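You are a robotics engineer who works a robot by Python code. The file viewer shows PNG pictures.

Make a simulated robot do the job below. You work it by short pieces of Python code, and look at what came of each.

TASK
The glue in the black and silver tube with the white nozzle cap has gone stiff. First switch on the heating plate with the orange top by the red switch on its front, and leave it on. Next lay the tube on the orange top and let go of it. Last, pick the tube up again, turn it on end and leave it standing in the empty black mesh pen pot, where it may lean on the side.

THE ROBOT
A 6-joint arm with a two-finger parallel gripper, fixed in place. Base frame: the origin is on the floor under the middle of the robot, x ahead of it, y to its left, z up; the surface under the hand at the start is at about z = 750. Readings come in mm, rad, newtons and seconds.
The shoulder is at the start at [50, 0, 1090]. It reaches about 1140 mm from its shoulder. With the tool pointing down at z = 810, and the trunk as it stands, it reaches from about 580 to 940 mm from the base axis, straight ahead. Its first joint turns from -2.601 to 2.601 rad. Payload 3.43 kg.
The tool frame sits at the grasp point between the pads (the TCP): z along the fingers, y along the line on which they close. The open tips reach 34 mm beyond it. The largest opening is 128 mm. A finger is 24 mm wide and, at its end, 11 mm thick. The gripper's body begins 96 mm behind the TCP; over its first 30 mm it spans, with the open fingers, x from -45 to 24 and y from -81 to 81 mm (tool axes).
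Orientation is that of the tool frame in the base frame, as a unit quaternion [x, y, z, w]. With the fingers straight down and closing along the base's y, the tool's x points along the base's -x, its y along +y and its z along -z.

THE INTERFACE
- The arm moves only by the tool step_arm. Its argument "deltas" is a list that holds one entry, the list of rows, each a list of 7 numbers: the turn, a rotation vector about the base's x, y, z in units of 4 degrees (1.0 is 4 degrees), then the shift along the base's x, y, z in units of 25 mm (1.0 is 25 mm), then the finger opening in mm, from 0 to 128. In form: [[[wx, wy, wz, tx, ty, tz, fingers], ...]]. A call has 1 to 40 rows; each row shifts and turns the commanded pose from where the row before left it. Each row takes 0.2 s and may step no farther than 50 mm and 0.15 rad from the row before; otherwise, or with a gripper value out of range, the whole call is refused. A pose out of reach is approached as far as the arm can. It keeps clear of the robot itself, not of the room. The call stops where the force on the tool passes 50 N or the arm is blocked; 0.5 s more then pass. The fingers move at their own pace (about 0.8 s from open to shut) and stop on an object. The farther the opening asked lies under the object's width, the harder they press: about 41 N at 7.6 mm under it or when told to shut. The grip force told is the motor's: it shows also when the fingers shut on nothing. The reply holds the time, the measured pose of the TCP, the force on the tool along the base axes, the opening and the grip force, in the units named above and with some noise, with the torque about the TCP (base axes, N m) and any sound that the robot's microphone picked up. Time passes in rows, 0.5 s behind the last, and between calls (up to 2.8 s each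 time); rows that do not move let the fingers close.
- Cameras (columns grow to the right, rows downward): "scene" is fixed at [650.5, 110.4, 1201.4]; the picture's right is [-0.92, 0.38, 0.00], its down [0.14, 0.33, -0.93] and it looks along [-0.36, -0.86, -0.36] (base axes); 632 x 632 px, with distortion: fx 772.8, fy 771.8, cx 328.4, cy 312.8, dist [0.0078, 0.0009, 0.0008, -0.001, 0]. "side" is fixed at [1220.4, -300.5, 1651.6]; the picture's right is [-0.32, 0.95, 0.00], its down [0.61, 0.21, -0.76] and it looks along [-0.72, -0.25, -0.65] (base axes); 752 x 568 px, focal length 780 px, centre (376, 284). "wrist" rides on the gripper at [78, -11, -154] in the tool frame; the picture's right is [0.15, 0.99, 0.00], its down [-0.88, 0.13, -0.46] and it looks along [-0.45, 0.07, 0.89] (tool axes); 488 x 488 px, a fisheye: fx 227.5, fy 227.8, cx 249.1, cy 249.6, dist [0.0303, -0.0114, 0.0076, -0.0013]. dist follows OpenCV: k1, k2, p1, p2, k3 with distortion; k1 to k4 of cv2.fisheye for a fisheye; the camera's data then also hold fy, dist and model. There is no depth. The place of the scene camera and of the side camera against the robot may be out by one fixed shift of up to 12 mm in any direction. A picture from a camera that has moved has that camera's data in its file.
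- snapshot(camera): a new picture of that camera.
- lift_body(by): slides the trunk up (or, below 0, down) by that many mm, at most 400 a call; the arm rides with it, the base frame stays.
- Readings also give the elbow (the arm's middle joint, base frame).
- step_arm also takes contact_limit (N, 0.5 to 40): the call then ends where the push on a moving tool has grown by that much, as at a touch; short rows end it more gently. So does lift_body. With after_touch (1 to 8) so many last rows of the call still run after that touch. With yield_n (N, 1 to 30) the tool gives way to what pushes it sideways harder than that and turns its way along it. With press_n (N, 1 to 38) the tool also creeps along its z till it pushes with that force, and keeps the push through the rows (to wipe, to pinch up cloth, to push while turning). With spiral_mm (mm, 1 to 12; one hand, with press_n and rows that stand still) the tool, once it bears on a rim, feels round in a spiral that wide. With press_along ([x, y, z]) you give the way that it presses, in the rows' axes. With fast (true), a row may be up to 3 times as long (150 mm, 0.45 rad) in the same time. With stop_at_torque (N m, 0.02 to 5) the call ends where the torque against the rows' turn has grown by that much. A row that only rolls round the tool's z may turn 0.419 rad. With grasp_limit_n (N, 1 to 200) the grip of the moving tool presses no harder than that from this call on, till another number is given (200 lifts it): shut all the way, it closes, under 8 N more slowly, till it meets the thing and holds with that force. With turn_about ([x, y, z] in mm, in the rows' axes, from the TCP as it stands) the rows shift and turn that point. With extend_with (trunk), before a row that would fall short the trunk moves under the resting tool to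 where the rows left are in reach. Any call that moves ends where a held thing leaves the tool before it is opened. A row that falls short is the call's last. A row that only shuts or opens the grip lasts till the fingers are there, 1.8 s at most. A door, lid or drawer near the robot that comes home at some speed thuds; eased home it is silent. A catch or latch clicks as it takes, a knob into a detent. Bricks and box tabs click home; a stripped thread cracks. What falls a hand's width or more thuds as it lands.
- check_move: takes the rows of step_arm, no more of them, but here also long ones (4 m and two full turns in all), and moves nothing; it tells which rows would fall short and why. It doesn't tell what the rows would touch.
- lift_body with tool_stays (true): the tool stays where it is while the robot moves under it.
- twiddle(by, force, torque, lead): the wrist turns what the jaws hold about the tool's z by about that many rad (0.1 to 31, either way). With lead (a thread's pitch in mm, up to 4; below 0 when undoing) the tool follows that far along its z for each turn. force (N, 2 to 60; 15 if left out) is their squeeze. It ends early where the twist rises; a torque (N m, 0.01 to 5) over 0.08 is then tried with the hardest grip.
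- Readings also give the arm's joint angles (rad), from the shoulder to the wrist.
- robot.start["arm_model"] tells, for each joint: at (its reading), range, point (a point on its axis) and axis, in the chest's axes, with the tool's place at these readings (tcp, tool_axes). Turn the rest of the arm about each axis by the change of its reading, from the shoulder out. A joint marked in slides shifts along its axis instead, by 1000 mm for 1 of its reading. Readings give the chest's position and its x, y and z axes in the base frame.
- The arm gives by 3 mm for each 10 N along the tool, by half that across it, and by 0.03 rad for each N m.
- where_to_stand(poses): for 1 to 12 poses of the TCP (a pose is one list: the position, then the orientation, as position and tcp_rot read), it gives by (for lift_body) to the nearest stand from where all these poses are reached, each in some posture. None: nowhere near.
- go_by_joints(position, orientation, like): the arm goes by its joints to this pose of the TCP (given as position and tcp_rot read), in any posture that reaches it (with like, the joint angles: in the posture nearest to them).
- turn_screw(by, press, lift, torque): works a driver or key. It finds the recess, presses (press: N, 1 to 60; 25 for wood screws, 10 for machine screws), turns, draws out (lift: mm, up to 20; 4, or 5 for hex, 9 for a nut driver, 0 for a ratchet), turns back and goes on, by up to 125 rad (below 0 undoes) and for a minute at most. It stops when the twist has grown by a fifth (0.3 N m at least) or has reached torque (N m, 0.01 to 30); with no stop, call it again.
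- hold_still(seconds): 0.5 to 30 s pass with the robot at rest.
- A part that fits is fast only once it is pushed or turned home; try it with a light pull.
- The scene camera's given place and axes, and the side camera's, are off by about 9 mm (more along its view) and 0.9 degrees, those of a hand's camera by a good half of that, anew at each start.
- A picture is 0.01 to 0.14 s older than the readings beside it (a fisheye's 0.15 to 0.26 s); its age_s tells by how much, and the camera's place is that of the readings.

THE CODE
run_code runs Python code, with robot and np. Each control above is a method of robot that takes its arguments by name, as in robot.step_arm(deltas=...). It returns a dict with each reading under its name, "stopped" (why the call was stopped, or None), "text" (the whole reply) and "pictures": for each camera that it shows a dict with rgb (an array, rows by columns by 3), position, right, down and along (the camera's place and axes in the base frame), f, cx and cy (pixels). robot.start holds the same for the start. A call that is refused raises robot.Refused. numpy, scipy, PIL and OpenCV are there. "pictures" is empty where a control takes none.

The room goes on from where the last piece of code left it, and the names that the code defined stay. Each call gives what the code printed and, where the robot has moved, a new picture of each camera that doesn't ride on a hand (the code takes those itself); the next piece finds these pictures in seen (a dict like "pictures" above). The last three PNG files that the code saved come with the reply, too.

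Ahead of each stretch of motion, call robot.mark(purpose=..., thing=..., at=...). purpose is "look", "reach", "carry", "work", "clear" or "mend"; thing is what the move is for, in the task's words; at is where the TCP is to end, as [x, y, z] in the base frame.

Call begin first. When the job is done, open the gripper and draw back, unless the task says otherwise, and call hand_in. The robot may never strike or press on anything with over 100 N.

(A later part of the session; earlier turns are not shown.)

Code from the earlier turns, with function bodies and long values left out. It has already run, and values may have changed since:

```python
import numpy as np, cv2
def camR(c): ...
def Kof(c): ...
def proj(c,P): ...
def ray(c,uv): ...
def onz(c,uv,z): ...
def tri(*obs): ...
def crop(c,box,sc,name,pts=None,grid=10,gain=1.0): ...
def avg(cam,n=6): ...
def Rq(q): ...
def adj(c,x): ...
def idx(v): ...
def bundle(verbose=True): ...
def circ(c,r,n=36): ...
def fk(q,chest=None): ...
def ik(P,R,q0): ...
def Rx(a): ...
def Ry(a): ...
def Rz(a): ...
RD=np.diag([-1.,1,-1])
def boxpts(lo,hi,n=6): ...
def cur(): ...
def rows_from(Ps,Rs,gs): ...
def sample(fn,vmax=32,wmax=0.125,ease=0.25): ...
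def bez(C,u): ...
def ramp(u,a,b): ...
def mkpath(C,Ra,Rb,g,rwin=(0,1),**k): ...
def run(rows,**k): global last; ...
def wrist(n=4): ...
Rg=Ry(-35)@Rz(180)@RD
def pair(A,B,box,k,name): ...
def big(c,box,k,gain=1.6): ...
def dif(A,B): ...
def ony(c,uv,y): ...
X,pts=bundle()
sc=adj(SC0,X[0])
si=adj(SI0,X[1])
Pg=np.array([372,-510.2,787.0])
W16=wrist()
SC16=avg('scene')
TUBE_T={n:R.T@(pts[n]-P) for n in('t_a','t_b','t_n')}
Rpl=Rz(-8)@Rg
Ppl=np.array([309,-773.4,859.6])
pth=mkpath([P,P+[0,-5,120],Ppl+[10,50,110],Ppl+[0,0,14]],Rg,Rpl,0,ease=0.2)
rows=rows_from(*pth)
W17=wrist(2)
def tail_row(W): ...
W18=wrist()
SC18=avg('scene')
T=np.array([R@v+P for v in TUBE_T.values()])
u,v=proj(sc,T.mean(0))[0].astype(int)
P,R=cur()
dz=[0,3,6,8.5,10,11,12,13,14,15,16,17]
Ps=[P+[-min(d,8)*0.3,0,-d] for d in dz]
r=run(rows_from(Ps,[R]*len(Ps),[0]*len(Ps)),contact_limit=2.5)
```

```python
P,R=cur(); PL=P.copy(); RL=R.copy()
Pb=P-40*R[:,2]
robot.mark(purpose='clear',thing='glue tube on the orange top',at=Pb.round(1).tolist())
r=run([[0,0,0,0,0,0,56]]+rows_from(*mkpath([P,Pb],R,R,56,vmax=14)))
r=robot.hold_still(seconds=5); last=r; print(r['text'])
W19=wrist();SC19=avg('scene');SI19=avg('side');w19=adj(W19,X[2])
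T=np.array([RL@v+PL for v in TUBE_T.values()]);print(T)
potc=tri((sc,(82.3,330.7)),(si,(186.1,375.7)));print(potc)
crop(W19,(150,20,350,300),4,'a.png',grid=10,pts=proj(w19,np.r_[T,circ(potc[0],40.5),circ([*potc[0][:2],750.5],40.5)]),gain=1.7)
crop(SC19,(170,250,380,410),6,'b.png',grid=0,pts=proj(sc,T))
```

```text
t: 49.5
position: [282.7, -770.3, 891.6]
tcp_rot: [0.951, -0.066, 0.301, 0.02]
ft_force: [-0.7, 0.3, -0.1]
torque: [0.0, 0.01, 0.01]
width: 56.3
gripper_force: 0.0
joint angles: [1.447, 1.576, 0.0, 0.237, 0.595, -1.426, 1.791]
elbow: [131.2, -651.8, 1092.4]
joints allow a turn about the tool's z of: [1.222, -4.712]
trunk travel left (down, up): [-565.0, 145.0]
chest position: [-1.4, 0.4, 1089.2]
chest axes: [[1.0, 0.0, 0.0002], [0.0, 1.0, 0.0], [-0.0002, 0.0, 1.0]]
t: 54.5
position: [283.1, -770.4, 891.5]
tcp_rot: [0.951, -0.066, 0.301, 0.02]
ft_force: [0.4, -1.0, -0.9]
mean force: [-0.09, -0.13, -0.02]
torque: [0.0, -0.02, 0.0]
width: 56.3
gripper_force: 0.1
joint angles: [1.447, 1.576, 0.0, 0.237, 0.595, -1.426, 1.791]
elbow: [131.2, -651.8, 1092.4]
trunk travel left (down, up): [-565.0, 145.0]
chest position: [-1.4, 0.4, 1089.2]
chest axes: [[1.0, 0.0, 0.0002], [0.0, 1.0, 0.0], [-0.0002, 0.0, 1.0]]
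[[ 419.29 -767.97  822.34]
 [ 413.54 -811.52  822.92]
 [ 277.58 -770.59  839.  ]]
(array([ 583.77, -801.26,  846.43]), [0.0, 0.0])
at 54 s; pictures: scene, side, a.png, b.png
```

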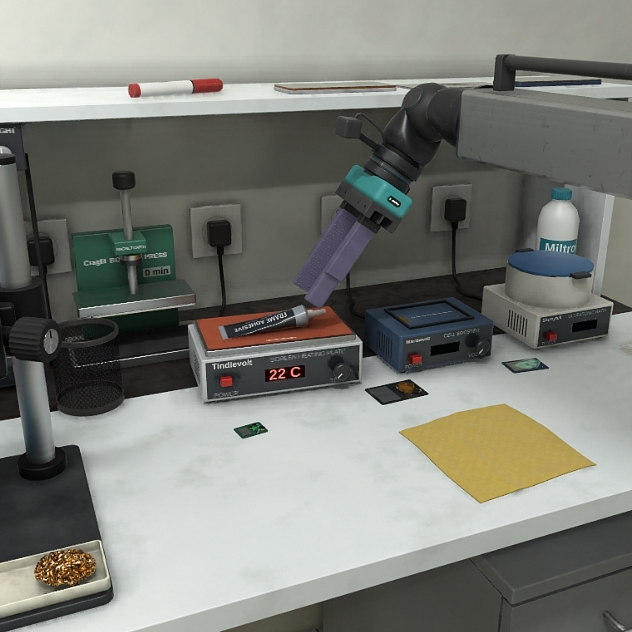

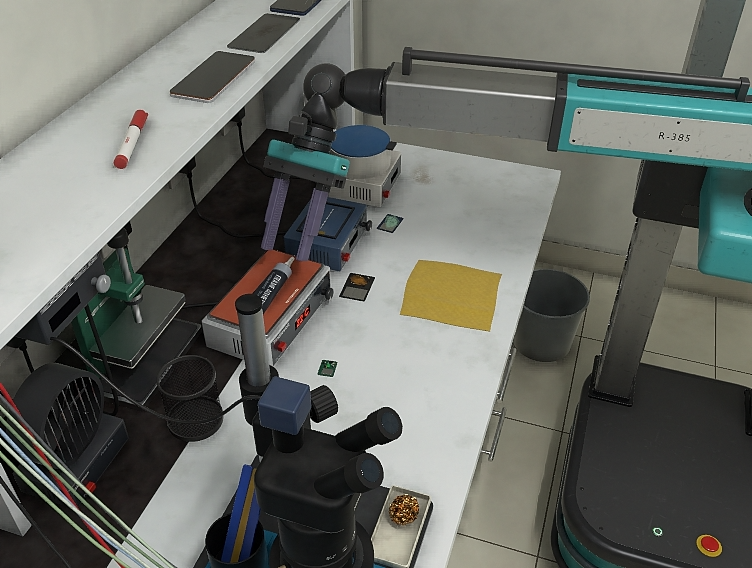

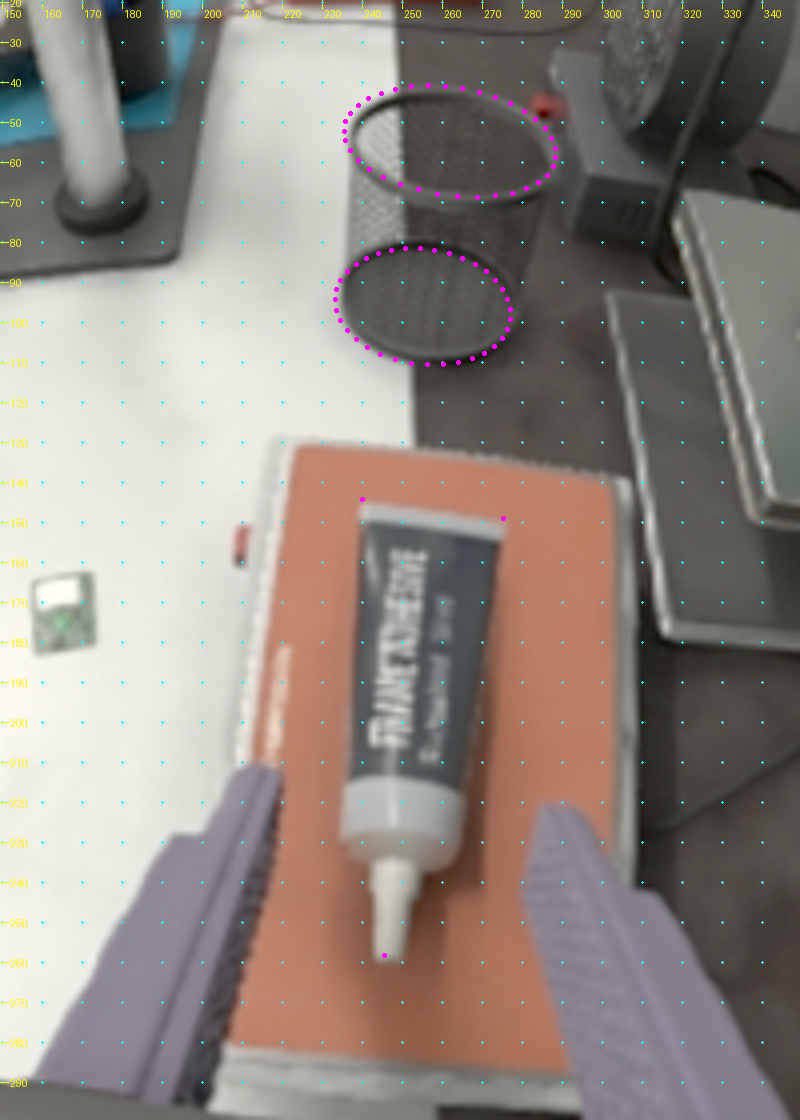

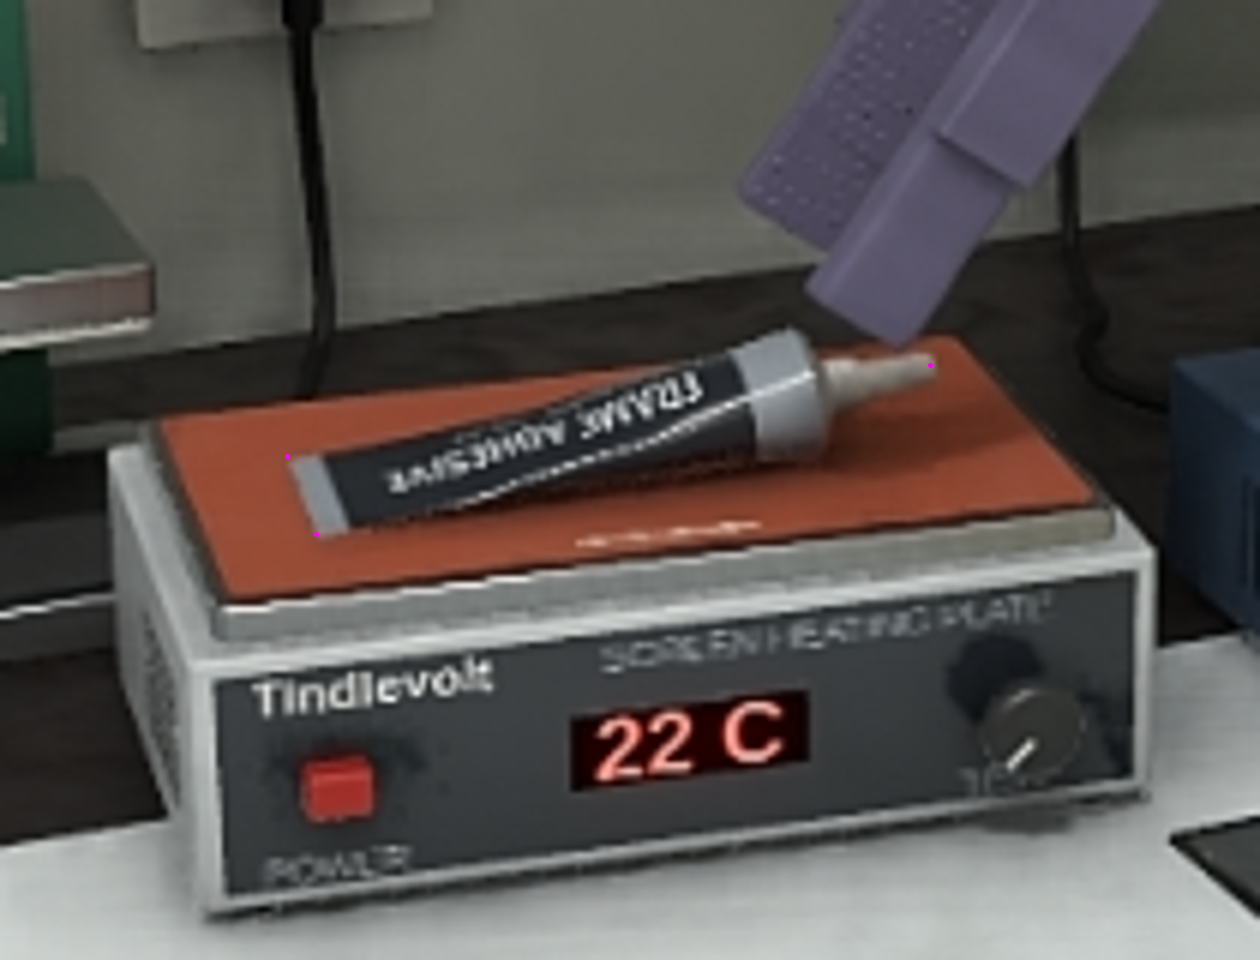

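```python
for z in (1102,1106,1110):
    print(z,[onz(sc,u,z) for u in[(0,108),(350,96)]],[onz(si,u,z) for u in [(0,333),(340,5)]])
print('post top',tri((sc,(-2,157)),(si,(248,302))),'base',tri((sc,(41,461)),(w19,(174.5,68))))
print('light knob',tri((sc,(2,153)),(si,(103,284))),'hanging lead top',tri((sc,(25,153)),(si,(87,304))))
print('cam cube',[onz(si,(283,395),z) for z in(1060,1100,1140)])
def grid3(lo,hi,st=6):
    ax=[np.linspace(a,b,max(2,int(np.ceil((b-a)/st))+1)) for a,b in zip(lo,hi)]
    g=np.stack(np.meshgrid(*ax,indexing='ij'),-1).reshape(-1,3); m=((g==lo)|(g==hi)).any(1); return g[m]
def fingers(w,st=2):
    f=np.r_[grid3([-12,w/2,-2],[12,w/2+11,34],st),grid3([-12,w/2,-96],[12,w/2+22,-2],st*2)]; return np.r_[f,f*[1,-1,1]]
sph=np.random.RandomState(0).randn(300,3);sph/=np.linalg.norm(sph,axis=1)[:,None]
BODY=np.r_[grid3([-26,-76,-145],[26,76,-96]),grid3([-46,-20,-135],[-24,20,-96]),grid3([60,-30,-195],[105,8,-148]),sph*42+[0,0,-246],sph*38+[0,0,-180]]
def dbox(p,lo,hi): return np.linalg.norm(np.maximum(0,np.maximum(np.array(lo)-p,p-np.array(hi))),axis=1).min()
def dcyl(p,c,r,z0,z1): return np.hypot(np.maximum(0,np.linalg.norm(p[:,:2]-c,axis=1)-r),np.maximum(0,np.maximum(z0-p[:,2],p[:,2]-z1))).min()
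POT=np.array([583.2,-802.0])
def dpot(p):
    rr=np.linalg.norm(p[:,:2]-POT,axis=1); return np.hypot(np.maximum(0,np.abs(rr-38.7)-2),np.maximum(0,p[:,2]-847.5)).min()
def clear(P,R,w,tube=None):
    p=np.r_[BODY,fingers(w,3)]@R.T+P; t=p[:1] if tube is None else tube@R.T+P; a=np.r_[p,t]
    return dict(shelf=dbox(a,[-300,-1100,1080],[1000,-840,1112]),post=min(dcyl(a,[649,-636],20,750,1090),dcyl(a,[649,-636],32,880,1000)),
      mic=min(dbox(a,[615,-610,905],[680,-545,965]),dbox(a,[665,-690,850],[850,-480,1150])),light=dbox(a,[610,-1000,850],[800,-835,1085]),
      press=dbox(a,[410,-1050,750],[595,-880,1020]),plate=dbox(a,[235,-860,750],[455,-720,821]),pot=dpot(p),pot_t=dpot(t))
# tube in the tool frame for the second grip, 6 mm nearer the shoulder
hx=RL[:,2].copy();hx[2]=0;hx/=np.linalg.norm(hx)
Pg2=PL-6.5*hx+[0,0,-1.5]
Tw=T-1.0*hx+[0,0,-0.5]
tail=RL.T@((Tw[0]+Tw[1])/2-Pg2); noz=RL.T@(Tw[2]-Pg2); axT=(noz-tail)/np.linalg.norm(noz-tail); print(tail,noz,np.degrees(np.arctan2(-axT[0],-axT[2])))
def tubepts(tail,axT):
    n=np.cross(axT,[0,1,0]);out=[]
    for s_ in np.linspace(0,110,23):
        for a in np.linspace(0,2*np.pi,16,endpoint=False): out.append(tail+axT*s_+np.array([0,1,0])*np.cos(a)*(22-8*s_/110)+n*np.sin(a)*(1+13*min(1,s_/90)))
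    return np.array(out)
TB=tubepts(tail,axT)
for psi in(-45,-52,-58):
  for lean,off in((4,0),(6,-4),(8,-7),(10,-10),(12,-14)):
    Rp=Rz(psi)@Ry(-(48.2-lean))@RD; h=Rz(psi)@[1,0,0]
    Pp=np.array([*POT,753])+off*h-Rp@tail
    print(psi,lean,off,Pp,Rp@axT,{k:round(v,1) for k,v in clear(Pp,Rp,40,TB).items()},round(clear(Pp+[0,0,110],Rp,32,TB)['shelf']))
```

```text
1102 [array([ 638.52, -897.41, 1102.  ]), array([ 189.87, -890.03, 1102.  ])] [array([ 792.39, -855.52, 1102.  ]), array([-170.61, -845.4 , 1102.  ])]
1106 [array([ 638.99, -858.1 , 1106.  ]), array([ 207.76, -851.  , 1106.  ])] [array([ 795.46, -851.56, 1106.  ]), array([-160.6 , -841.52, 1106.  ])]
1110 [array([ 639.45, -818.78, 1110.  ]), array([ 225.64, -811.98, 1110.  ])] [array([ 798.53, -847.61, 1110.  ]), array([-150.6 , -837.64, 1110.  ])]
post top (array([ 649.29, -646.1 , 1084.72]), [0.3, 0.3]) base (array([ 650.92, -645.44,  768.74]), [0.3, 0.3])
light knob (array([ 645.31, -842.02, 1056.72]), [2.0, 2.0]) hanging lead top (array([ 635.11, -872.77, 1035.38]), [23.2, 23.2])
cam cube [array([ 743.22, -564.44, 1060.  ]), array([ 775.08, -547.15, 1100.  ]), array([ 806.95, -529.85, 1140.  ])]
[73.86 -0.32 96.65] [-31.36  -0.21   2.64] 48.21913971670764
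-45 4 0 [ 573.22 -791.57  873.78] [ 0.05 -0.05  1.  ] {'shelf': np.float64(99.4), 'post': np.float64(55.6), 'mic': np.float64(73.5), 'light': np.float64(21.1), 'press': np.float64(43.7), 'plate': np.float64(92.0), 'pot': np.float64(4.5), 'pot_t': np.float64(14.7)} 30
-45 6 -4 [ 573.38 -791.73  874.21] [ 0.07 -0.07  0.99] {'shelf': np.float64(95.0), 'post': np.float64(55.6), 'mic': np.float64(71.7), 'light': np.float64(21.3), 'press': np.float64(43.9), 'plate': np.float64(93.7), 'pot': np.float64(4.5), 'pot_t': np.float64(14.3)} 27
-45 8 -7 [ 574.25 -792.6   874.5 ] [ 0.1  -0.1   0.99] {'shelf': np.float64(90.4), 'post': np.float64(55.6), 'mic': np.float64(69.5), 'light': np.float64(20.6), 'press': np.float64(43.5), 'plate': np.float64(94.8), 'pot': np.float64(4.2), 'pot_t': np.float64(13.6)} 24
-45 10 -10 [ 575.13 -793.48  874.63] [ 0.12 -0.12  0.98] {'shelf': np.float64(86.1), 'post': np.float64(55.6), 'mic': np.float64(67.4), 'light': np.float64(19.9), 'press': np.float64(43.1), 'plate': np.float64(95.7), 'pot': np.float64(4.0), 'pot_t': np.float64(12.5)} 21
-45 12 -14 [ 575.3  -793.65  874.62] [ 0.15 -0.15  0.98] {'shelf': np.float64(82.5), 'post': np.float64(55.6), 'mic': np.float64(66.0), 'light': np.float64(20.2), 'press': np.float64(43.4), 'plate': np.float64(95.9), 'pot': np.float64(3.8), 'pot_t': np.float64(10.6)} 18
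-52 4 0 [ 574.56 -790.43  873.78] [ 0.04 -0.05  1.  ] {'shelf': np.float64(108.0), 'post': np.float64(45.7), 'mic': np.float64(62.3), 'light': np.float64(20.8), 'press': np.float64(45.0), 'plate': np.float64(92.5), 'pot': np.float64(4.5), 'pot_t': np.float64(14.7)} 42
-52 6 -4 [ 574.7  -790.61  874.21] [ 0.07 -0.08  0.99] {'shelf': np.float64(103.3), 'post': np.float64(45.7), 'mic': np.float64(61.0), 'light': np.float64(21.1), 'press': np.float64(45.3), 'plate': np.float64(92.9), 'pot': np.float64(4.5), 'pot_t': np.float64(14.3)} 39
-52 8 -7 [ 575.46 -791.58  874.5 ] [ 0.09 -0.11  0.99] {'shelf': np.float64(98.2), 'post': np.float64(45.7), 'mic': np.float64(59.6), 'light': np.float64(20.3), 'press': np.float64(44.8), 'plate': np.float64(93.7), 'pot': np.float64(4.2), 'pot_t': np.float64(13.6)} 35
-52 10 -10 [ 576.23 -792.56  874.63] [ 0.11 -0.14  0.98] {'shelf': np.float64(93.4), 'post': np.float64(45.7), 'mic': np.float64(58.5), 'light': np.float64(19.6), 'press': np.float64(44.4), 'plate': np.float64(94.5), 'pot': np.float64(4.0), 'pot_t': np.float64(12.5)} 32
-52 12 -14 [ 576.38 -792.75  874.62] [ 0.13 -0.16  0.98] {'shelf': np.float64(89.3), 'post': np.float64(45.7), 'mic': np.float64(57.8), 'light': np.float64(19.9), 'press': np.float64(44.7), 'plate': np.float64(94.7), 'pot': np.float64(3.8), 'pot_t': np.float64(10.6)} 29
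-58 4 0 [ 575.82 -789.59  873.78] [ 0.04 -0.06  1.  ] {'shelf': np.float64(116.1), 'post': np.float64(35.4), 'mic': np.float64(53.6), 'light': np.float64(21.2), 'press': np.float64(46.6), 'plate': np.float64(92.1), 'pot': np.float64(4.5), 'pot_t': np.float64(14.7)} 52
-58 6 -4 [ 575.94 -789.78  874.21] [ 0.06 -0.09  0.99] {'shelf': np.float64(111.1), 'post': np.float64(35.4), 'mic': np.float64(53.0), 'light': np.float64(21.4), 'press': np.float64(46.9), 'plate': np.float64(92.5), 'pot': np.float64(4.5), 'pot_t': np.float64(14.3)} 49
-58 8 -7 [ 576.59 -790.83  874.5 ] [ 0.07 -0.12  0.99] {'shelf': np.float64(105.7), 'post': np.float64(35.5), 'mic': np.float64(52.5), 'light': np.float64(20.6), 'press': np.float64(46.4), 'plate': np.float64(93.3), 'pot': np.float64(4.2), 'pot_t': np.float64(13.6)} 45
-58 10 -10 [ 577.25 -791.88  874.63] [ 0.09 -0.15  0.98] {'shelf': np.float64(100.5), 'post': np.float64(35.4), 'mic': np.float64(52.4), 'light': np.float64(19.9), 'press': np.float64(45.9), 'plate': np.float64(94.0), 'pot': np.float64(4.0), 'pot_t': np.float64(12.5)} 41
-58 12 -14 [ 577.38 -792.09  874.62] [ 0.11 -0.18  0.98] {'shelf': np.float64(96.1), 'post': np.float64(35.5), 'mic': np.float64(52.4), 'light': np.float64(20.3), 'press': np.float64(46.2), 'plate': np.float64(94.2), 'pot': np.float64(3.8), 'pot_t': np.float64(10.6)} 38
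at 54 s; pictures: none, as the robot has not moved
```

```python
psi,lean,off=-52,7,-4
Rp=Rz(psi)@Ry(-(48.2-lean))@RD; h=Rz(psi)@[1,0,0]
Pp=np.array([*POT,753])+off*h-Rp@tail; Ph=Pp+[0,0,112]
pth=mkpath([Pg2,Pg2+[0,15,130],Ph+[-130,70,45],Ph],RL,Rp,0,rwin=(0.06,0.92),ease=0.18)
for Pq,Rq_ in zip(pth[0],pth[1]): print(Pq.round(),(Rq_@tail+Pq).round(),{k:int(v) for k,v in clear(Pq,Rq_,32,TB).items()})
P,R=cur()
print(robot.check_move(deltas=[rows_from([P,Pg2],[R,RL],[48,48])+rows_from(*pth)])['text'])
robot.mark(purpose='reach',thing='glue tube on the orange top',at=Pg2.round(1).tolist())
r=run(rows_from(*mkpath([P,Pg2+[0.8,0,-1.2]],R,R,48,vmax=14))+[[0]*7],grasp_limit_n=18)
W20=wrist();SC20=avg('scene');SI20=avg('side');w20=adj(W20,X[2])
crop(W20,(190,120,320,300),6,'a.png',pts=proj(w20,Tw))
crop(SC20,(200,270,340,350),8,'b.png',pts=proj(sc,Tw))
```

```text
[ 300. -774.  859.] [ 415. -790.  822.] {'shelf': 45, 'post': 240, 'mic': 260, 'light': 200, 'press': 68, 'plate': 0, 'pot': 213, 'pot_t': 127}
[ 300. -774.  862.] [ 415. -789.  825.] {'shelf': 45, 'post': 239, 'mic': 259, 'light': 200, 'press': 68, 'plate': 0, 'pot': 213, 'pot_t': 127}
[ 301. -773.  871.] [ 416. -788.  834.] {'shelf': 45, 'post': 236, 'mic': 258, 'light': 199, 'press': 70, 'plate': 9, 'pot': 213, 'pot_t': 126}
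[ 302. -771.  884.] [ 417. -785.  846.] {'shelf': 46, 'post': 232, 'mic': 254, 'light': 197, 'press': 73, 'plate': 22, 'pot': 213, 'pot_t': 125}
[ 304. -769.  893.] [ 419. -778.  854.] {'shelf': 47, 'post': 228, 'mic': 249, 'light': 195, 'press': 80, 'plate': 31, 'pot': 212, 'pot_t': 124}
[ 308. -767.  906.] [ 421. -769.  862.] {'shelf': 31, 'post': 222, 'mic': 242, 'light': 193, 'press': 89, 'plate': 38, 'pot': 209, 'pot_t': 122}
[ 313. -765.  918.] [ 424. -759.  870.] {'shelf': 23, 'post': 217, 'mic': 235, 'light': 190, 'press': 98, 'plate': 45, 'pot': 206, 'pot_t': 119}
[ 319. -763.  930.] [ 428. -750.  877.] {'shelf': 20, 'post': 212, 'mic': 228, 'light': 188, 'press': 106, 'plate': 50, 'pot': 202, 'pot_t': 118}
[ 326. -760.  941.] [ 431. -742.  883.] {'shelf': 18, 'post': 208, 'mic': 223, 'light': 186, 'press': 108, 'plate': 55, 'pot': 198, 'pot_t': 117}
[ 334. -758.  951.] [ 435. -735.  888.] {'shelf': 22, 'post': 202, 'mic': 217, 'light': 184, 'press': 105, 'plate': 59, 'pot': 193, 'pot_t': 116}
[ 344. -756.  960.] [ 440. -728.  891.] {'shelf': 26, 'post': 194, 'mic': 211, 'light': 182, 'press': 101, 'plate': 62, 'pot': 189, 'pot_t': 115}
[ 354. -755.  968.] [ 444. -723.  894.] {'shelf': 32, 'post': 185, 'mic': 203, 'light': 181, 'press': 98, 'plate': 65, 'pot': 184, 'pot_t': 114}
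[ 365. -753.  976.] [ 449. -718.  895.] {'shelf': 41, 'post': 176, 'mic': 194, 'light': 178, 'press': 96, 'plate': 66, 'pot': 180, 'pot_t': 113}
[ 377. -752.  982.] [ 454. -715.  896.] {'shelf': 50, 'post': 168, 'mic': 185, 'light': 176, 'press': 96, 'plate': 67, 'pot': 175, 'pot_t': 111}
[ 389. -751.  988.] [ 460. -714.  897.] {'shelf': 60, 'post': 160, 'mic': 177, 'light': 173, 'press': 97, 'plate': 67, 'pot': 169, 'pot_t': 108}
[ 402. -751.  993.] [ 466. -713.  896.] {'shelf': 70, 'post': 152, 'mic': 170, 'light': 169, 'press': 99, 'plate': 67, 'pot': 164, 'pot_t': 104}
[ 416. -751.  997.] [ 473. -715.  895.] {'shelf': 73, 'post': 145, 'mic': 164, 'light': 165, 'press': 101, 'plate': 65, 'pot': 159, 'pot_t': 100}
[ 431. -752. 1000.] [ 480. -718.  894.] {'shelf': 77, 'post': 139, 'mic': 159, 'light': 156, 'press': 100, 'plate': 64, 'pot': 153, 'pot_t': 94}
[ 445. -753. 1002.] [ 487. -722.  892.] {'shelf': 81, 'post': 133, 'mic': 154, 'light': 142, 'press': 97, 'plate': 64, 'pot': 148, 'pot_t': 87}
[ 460. -755. 1003.] [ 495. -728.  890.] {'shelf': 80, 'post': 128, 'mic': 152, 'light': 127, 'press': 95, 'plate': 64, 'pot': 142, 'pot_t': 78}
[ 476. -757. 1004.] [ 504. -735.  887.] {'shelf': 79, 'post': 122, 'mic': 145, 'light': 112, 'press': 91, 'plate': 66, 'pot': 136, 'pot_t': 69}
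[ 492. -761. 1003.] [ 514. -744.  885.] {'shelf': 77, 'post': 110, 'mic': 135, 'light': 98, 'press': 84, 'plate': 70, 'pot': 130, 'pot_t': 58}
[ 508. -765. 1002.] [ 524. -755.  882.] {'shelf': 69, 'post': 99, 'mic': 119, 'light': 84, 'press': 78, 'plate': 75, 'pot': 124, 'pot_t': 46}
[ 524. -770. 1000.] [ 534. -766.  879.] {'shelf': 61, 'post': 87, 'mic': 104, 'light': 70, 'press': 71, 'plate': 82, 'pot': 119, 'pot_t': 35}
[ 538. -775.  997.] [ 544. -778.  876.] {'shelf': 53, 'post': 77, 'mic': 92, 'light': 59, 'press': 64, 'plate': 89, 'pot': 115, 'pot_t': 28}
[ 552. -781.  994.] [ 557. -787.  872.] {'shelf': 46, 'post': 69, 'mic': 80, 'light': 44, 'press': 57, 'plate': 98, 'pot': 112, 'pot_t': 24}
[ 566. -787.  990.] [ 570. -794.  868.] {'shelf': 40, 'post': 62, 'mic': 68, 'light': 30, 'press': 51, 'plate': 108, 'pot': 108, 'pot_t': 21}
[ 573. -791.  987.] [ 578. -798.  866.] {'shelf': 36, 'post': 58, 'mic': 61, 'light': 21, 'press': 47, 'plate': 114, 'pot': 106, 'pot_t': 22}
[ 576. -792.  986.] [ 581. -799.  865.] {'shelf': 35, 'post': 57, 'mic': 59, 'light': 19, 'press': 46, 'plate': 116, 'pot': 105, 'pot_t': 22}
every row is in reach
t: 57.2
position: [301.5, -774.0, 858.0]
tcp_rot: [0.951, -0.066, 0.302, 0.021]
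ft_force: [-0.3, 1.2, 0.0]
torque: [-0.02, -0.02, 0.02]
width: 32.1
gripper_force: 15.8
joint angles: [1.424, 1.531, 0.0, 0.244, 0.599, -1.377, 1.784]
elbow: [145.2, -658.5, 1060.2]
joints allow a turn about the tool's z of: [1.222, -4.712]
trunk travel left (down, up): [-565.0, 145.0]
chest position: [-1.4, 0.4, 1089.2]
chest axes: [[1.0, 0.0, 0.0002], [0.0, 1.0, 0.0], [-0.0002, 0.0, 1.0]]
at 57 s; pictures: scene, side, a.png, b.png
```

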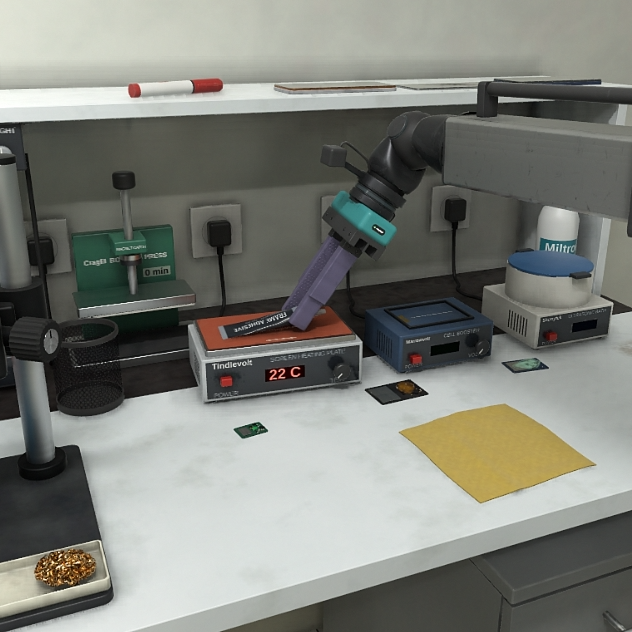

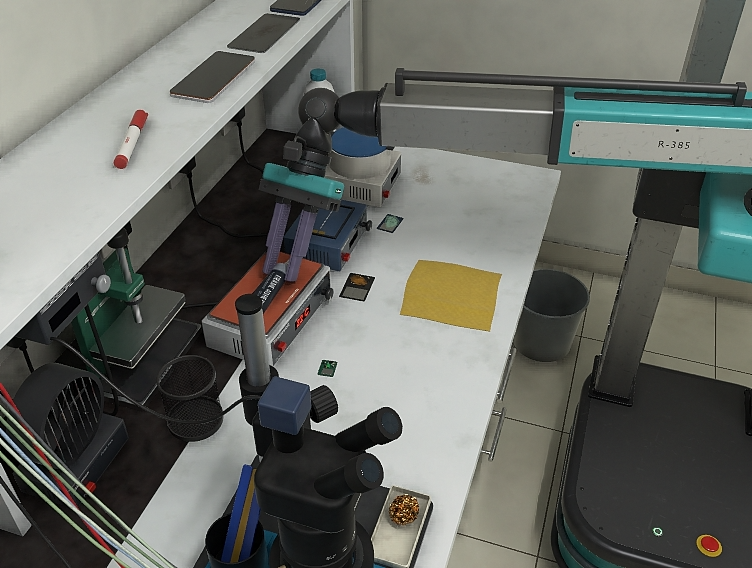

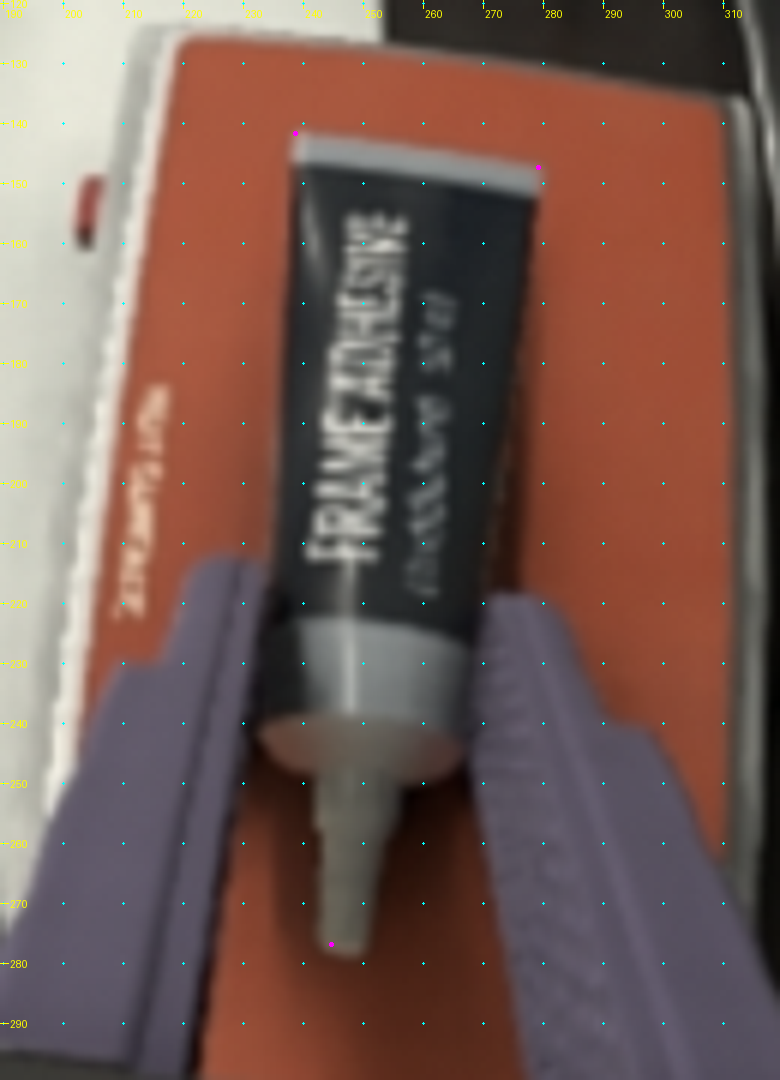

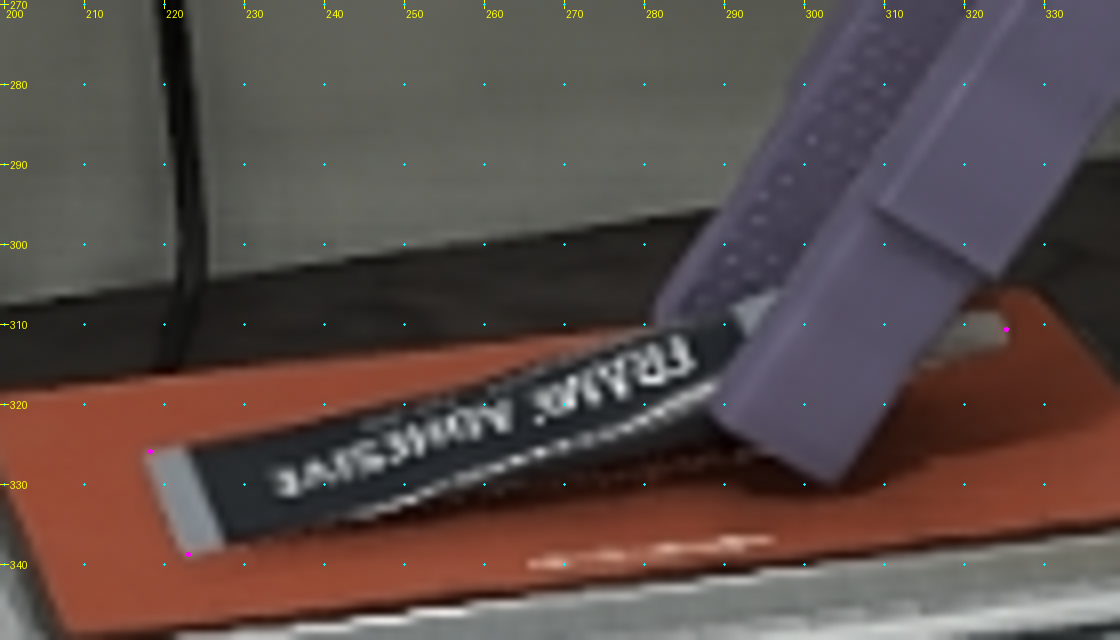

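```python
P,R=cur()
tail=R.T@((Tw[0]+Tw[1])/2-P); noz=R.T@(Tw[2]-P); tail[1]=noz[1]=0; axT=(noz-tail)/np.linalg.norm(noz-tail); TB=tubepts(tail,axT)
Pp=np.array([*POT,753])+off*h-Rp@tail; Ph=Pp+[0,0,112]
pth=mkpath([P,P+[0,55,120],Ph+[-130,75,45],Ph],R,Rp,0,rwin=(0.07,0.92),ease=0.18)
cl=[clear(a,b,32,TB) for a,b in zip(pth[0][3:],pth[1][3:])]; mn={k:round(float(min(c[k] for c in cl))) for k in cl[0]}; print(mn)
rows=rows_from(*pth); t=robot.check_move(deltas=[rows])['text']; print(t)
if t.startswith('every') and mn['shelf']>=30:
    robot.mark(purpose='carry',thing='glue tube into the empty black mesh pen pot',at=Pp.round(1).tolist())
    r=run(rows)
    W21=wrist();SC21=avg('scene');SI21=avg('side');w21=adj(W21,X[2]);P,R=cur()
    T=np.array([tail+[0,22,0],tail-[0,22,0],noz])@R.T+P; print(P-Ph,T)
    ring=np.r_[circ([*POT,846.5],40.5),circ([*POT,750.5],40.5)]
    crop(W21,(170,40,350,300),5,'a.png',pts=proj(w21,np.r_[T,ring]),gain=1.8,grid=0)
    crop(SC21,(20,160,180,430),4,'b.png',pts=proj(sc,np.r_[T,ring]),gain=1.6,grid=0)
    crop(SI21,(130,240,270,450),5,'c.png',pts=proj(si,np.r_[T,ring]),gain=1.6,grid=0)
```

```text
{'shelf': 35, 'post': 58, 'mic': 60, 'light': 19, 'press': 46, 'plate': 22, 'pot': 105, 'pot_t': 22}
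every row is in reach
t: 63.3
position: [576.7, -793.0, 984.2]
tcp_rot: [0.412, 0.84, -0.156, 0.317]
ft_force: [-0.8, 0.8, -1.4]
torque: [0.01, 0.01, 0.03]
width: 32.1
gripper_force: 15.5
joint angles: [1.0, 1.672, 0.0, 0.274, 0.073, -0.953, -0.108]
elbow: [420.1, -579.7, 1159.1]
joints allow a turn about the tool's z of: [2.967, -2.793]
trunk travel left (down, up): [-565.0, 145.0]
chest position: [-1.3, 0.4, 1089.2]
chest axes: [[1.0, 0.0, 0.0001], [0.0, 1.0, 0.0], [-0.0001, 0.0, 1.0]]
[ 0.83 -0.38 -0.99] [[ 599.08 -786.14  864.01]
 [ 564.28 -813.07  864.05]
 [ 591.89 -812.6  1004.16]]
at 63 s; pictures: scene, side, a.png, b.png, c.png
```

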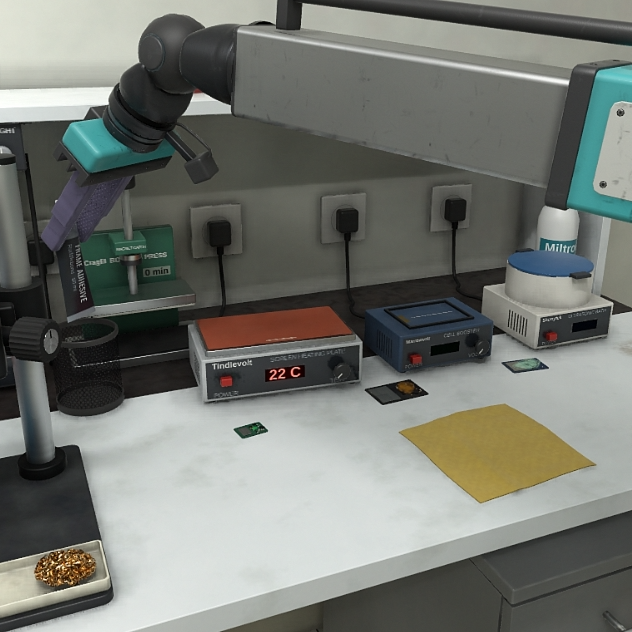

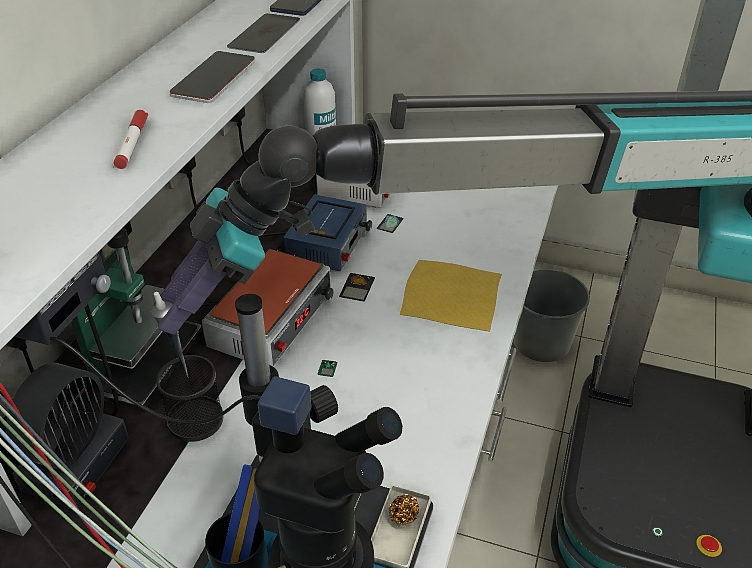

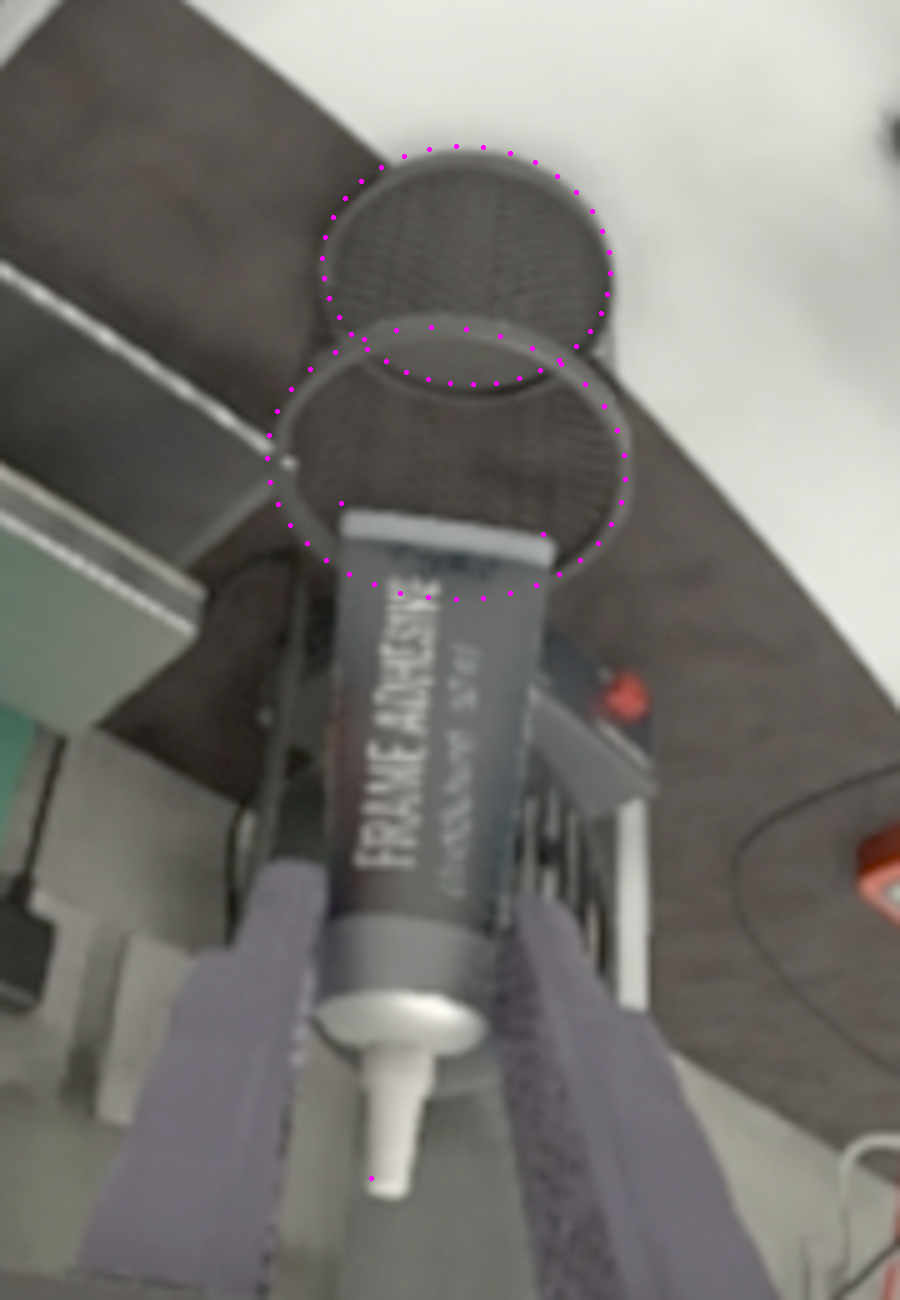

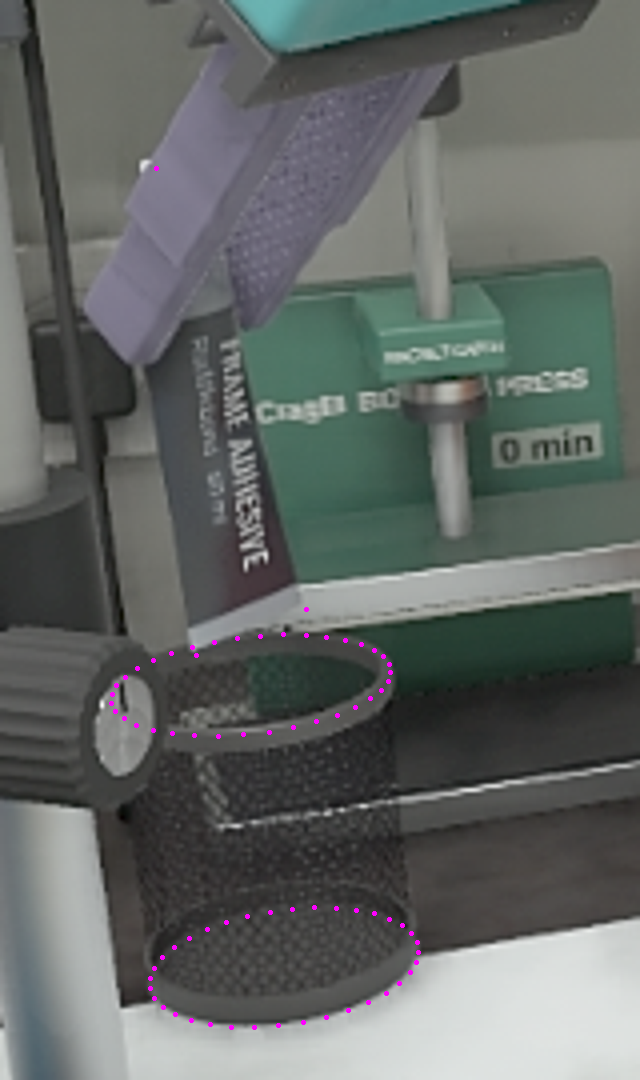

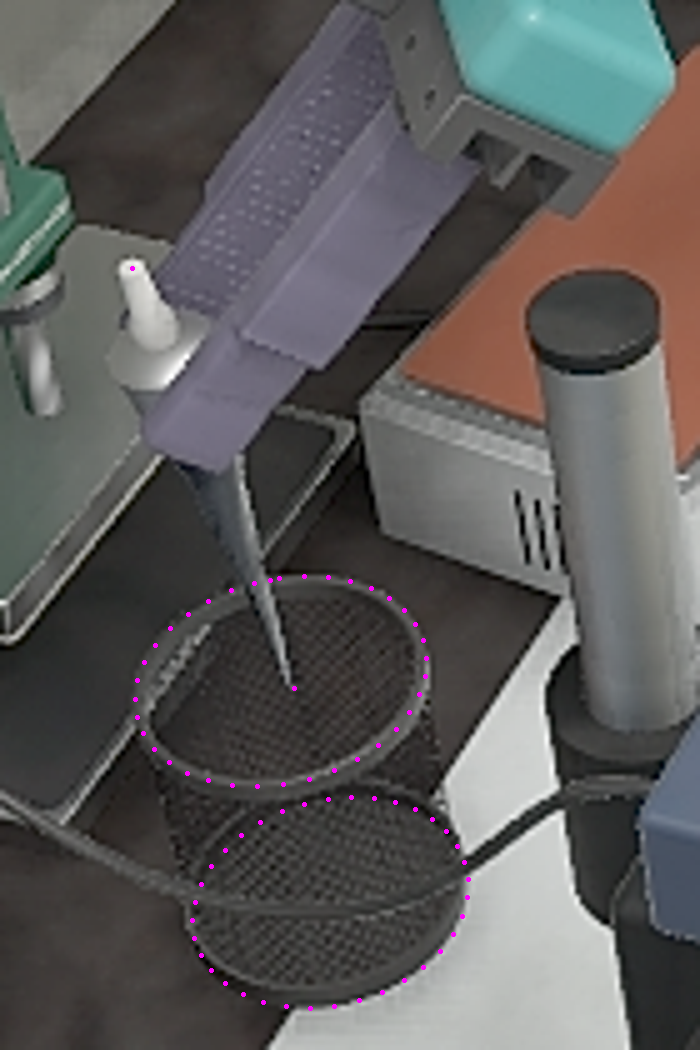

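```python
P,R=cur()
Pm=np.array([Pp[0]+0.9,Pp[1]+0.9,Pp[2]+20])
r=run(rows_from(*mkpath([P,Pm],R,R,0,vmax=20)))
P,R=cur()
if r['stopped'] is None and np.linalg.norm(r['ft_force'])<3:
    dz=[0,5,10,14,17]+list(np.arange(18.3,31,1.3))
    Ps=[P+[0,0,-d] for d in dz]
    r=run(rows_from(Ps,[R]*len(Ps),[0]*len(Ps)),contact_limit=2.5)
W22=wrist();SC22=avg('scene');SI22=avg('side');w22=adj(W22,X[2]);P,R=cur()
T=np.array([tail+[0,22,0],tail-[0,22,0],noz])@R.T+P; print(P-Pp,T,[round(clear(P,R,w_,TB)['pot'],1) for w_ in(32,40,44)])
crop(W22,(170,100,350,300),5,'a.png',pts=proj(w22,np.r_[T,ring]),gain=1.8,grid=0)
crop(SC22,(20,250,180,430),6,'b.png',pts=proj(sc,np.r_[T,ring]),gain=1.8,grid=0)
crop(SI22,(130,310,270,450),7,'c.png',pts=proj(si,np.r_[T,ring]),gain=1.8,grid=0)
```

```text
t: 65.1
position: [577.5, -792.6, 895.2]
tcp_rot: [0.412, 0.84, -0.155, 0.318]
ft_force: [0.0, 1.0, -1.4]
torque: [-0.01, 0.04, 0.0]
width: 32.1
gripper_force: 15.6
joint angles: [0.998, 1.559, 0.0, 0.269, 0.08, -0.84, -0.119]
elbow: [422.9, -580.4, 1080.9]
joints allow a turn about the tool's z of: [3.142, -2.793]
trunk travel left (down, up): [-565.0, 145.0]
chest position: [-1.3, 0.3, 1089.2]
chest axes: [[1.0, 0.0, 0.0001], [0.0, 1.0, 0.0001], [-0.0001, -0.0001, 1.0]]
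t: 67.5
position: [577.0, -791.7, 873.8]
tcp_rot: [0.412, 0.84, -0.154, 0.318]
ft_force: [0.6, -0.1, 1.1]
torque: [0.02, -0.05, 0.01]
width: 32.1
gripper_force: 16.1
joint angles: [1.0, 1.532, 0.0, 0.269, 0.084, -0.813, -0.124]
elbow: [419.6, -579.4, 1064.6]
joints allow a turn about the tool's z of: [3.142, -2.793]
trunk travel left (down, up): [-565.0, 145.0]
chest position: [-1.4, 0.4, 1089.1]
chest axes: [[1.0, 0.0, 0.0002], [0.0, 1.0, 0.0], [-0.0002, 0.0, 1.0]]
stopped in row 10: the force on the tool changed by as much as was asked; the commanded pose now lies on the row's line, as far along as the tool got
[1.13 0.92 0.61] [[ 599.77 -784.5   753.7 ]
 [ 565.01 -811.48  753.56]
 [ 592.15 -811.33  893.76]] [np.float64(6.2), np.float64(2.7), np.float64(1.1)]
at 68 s; pictures: scene, side, a.png, b.png, c.png
```

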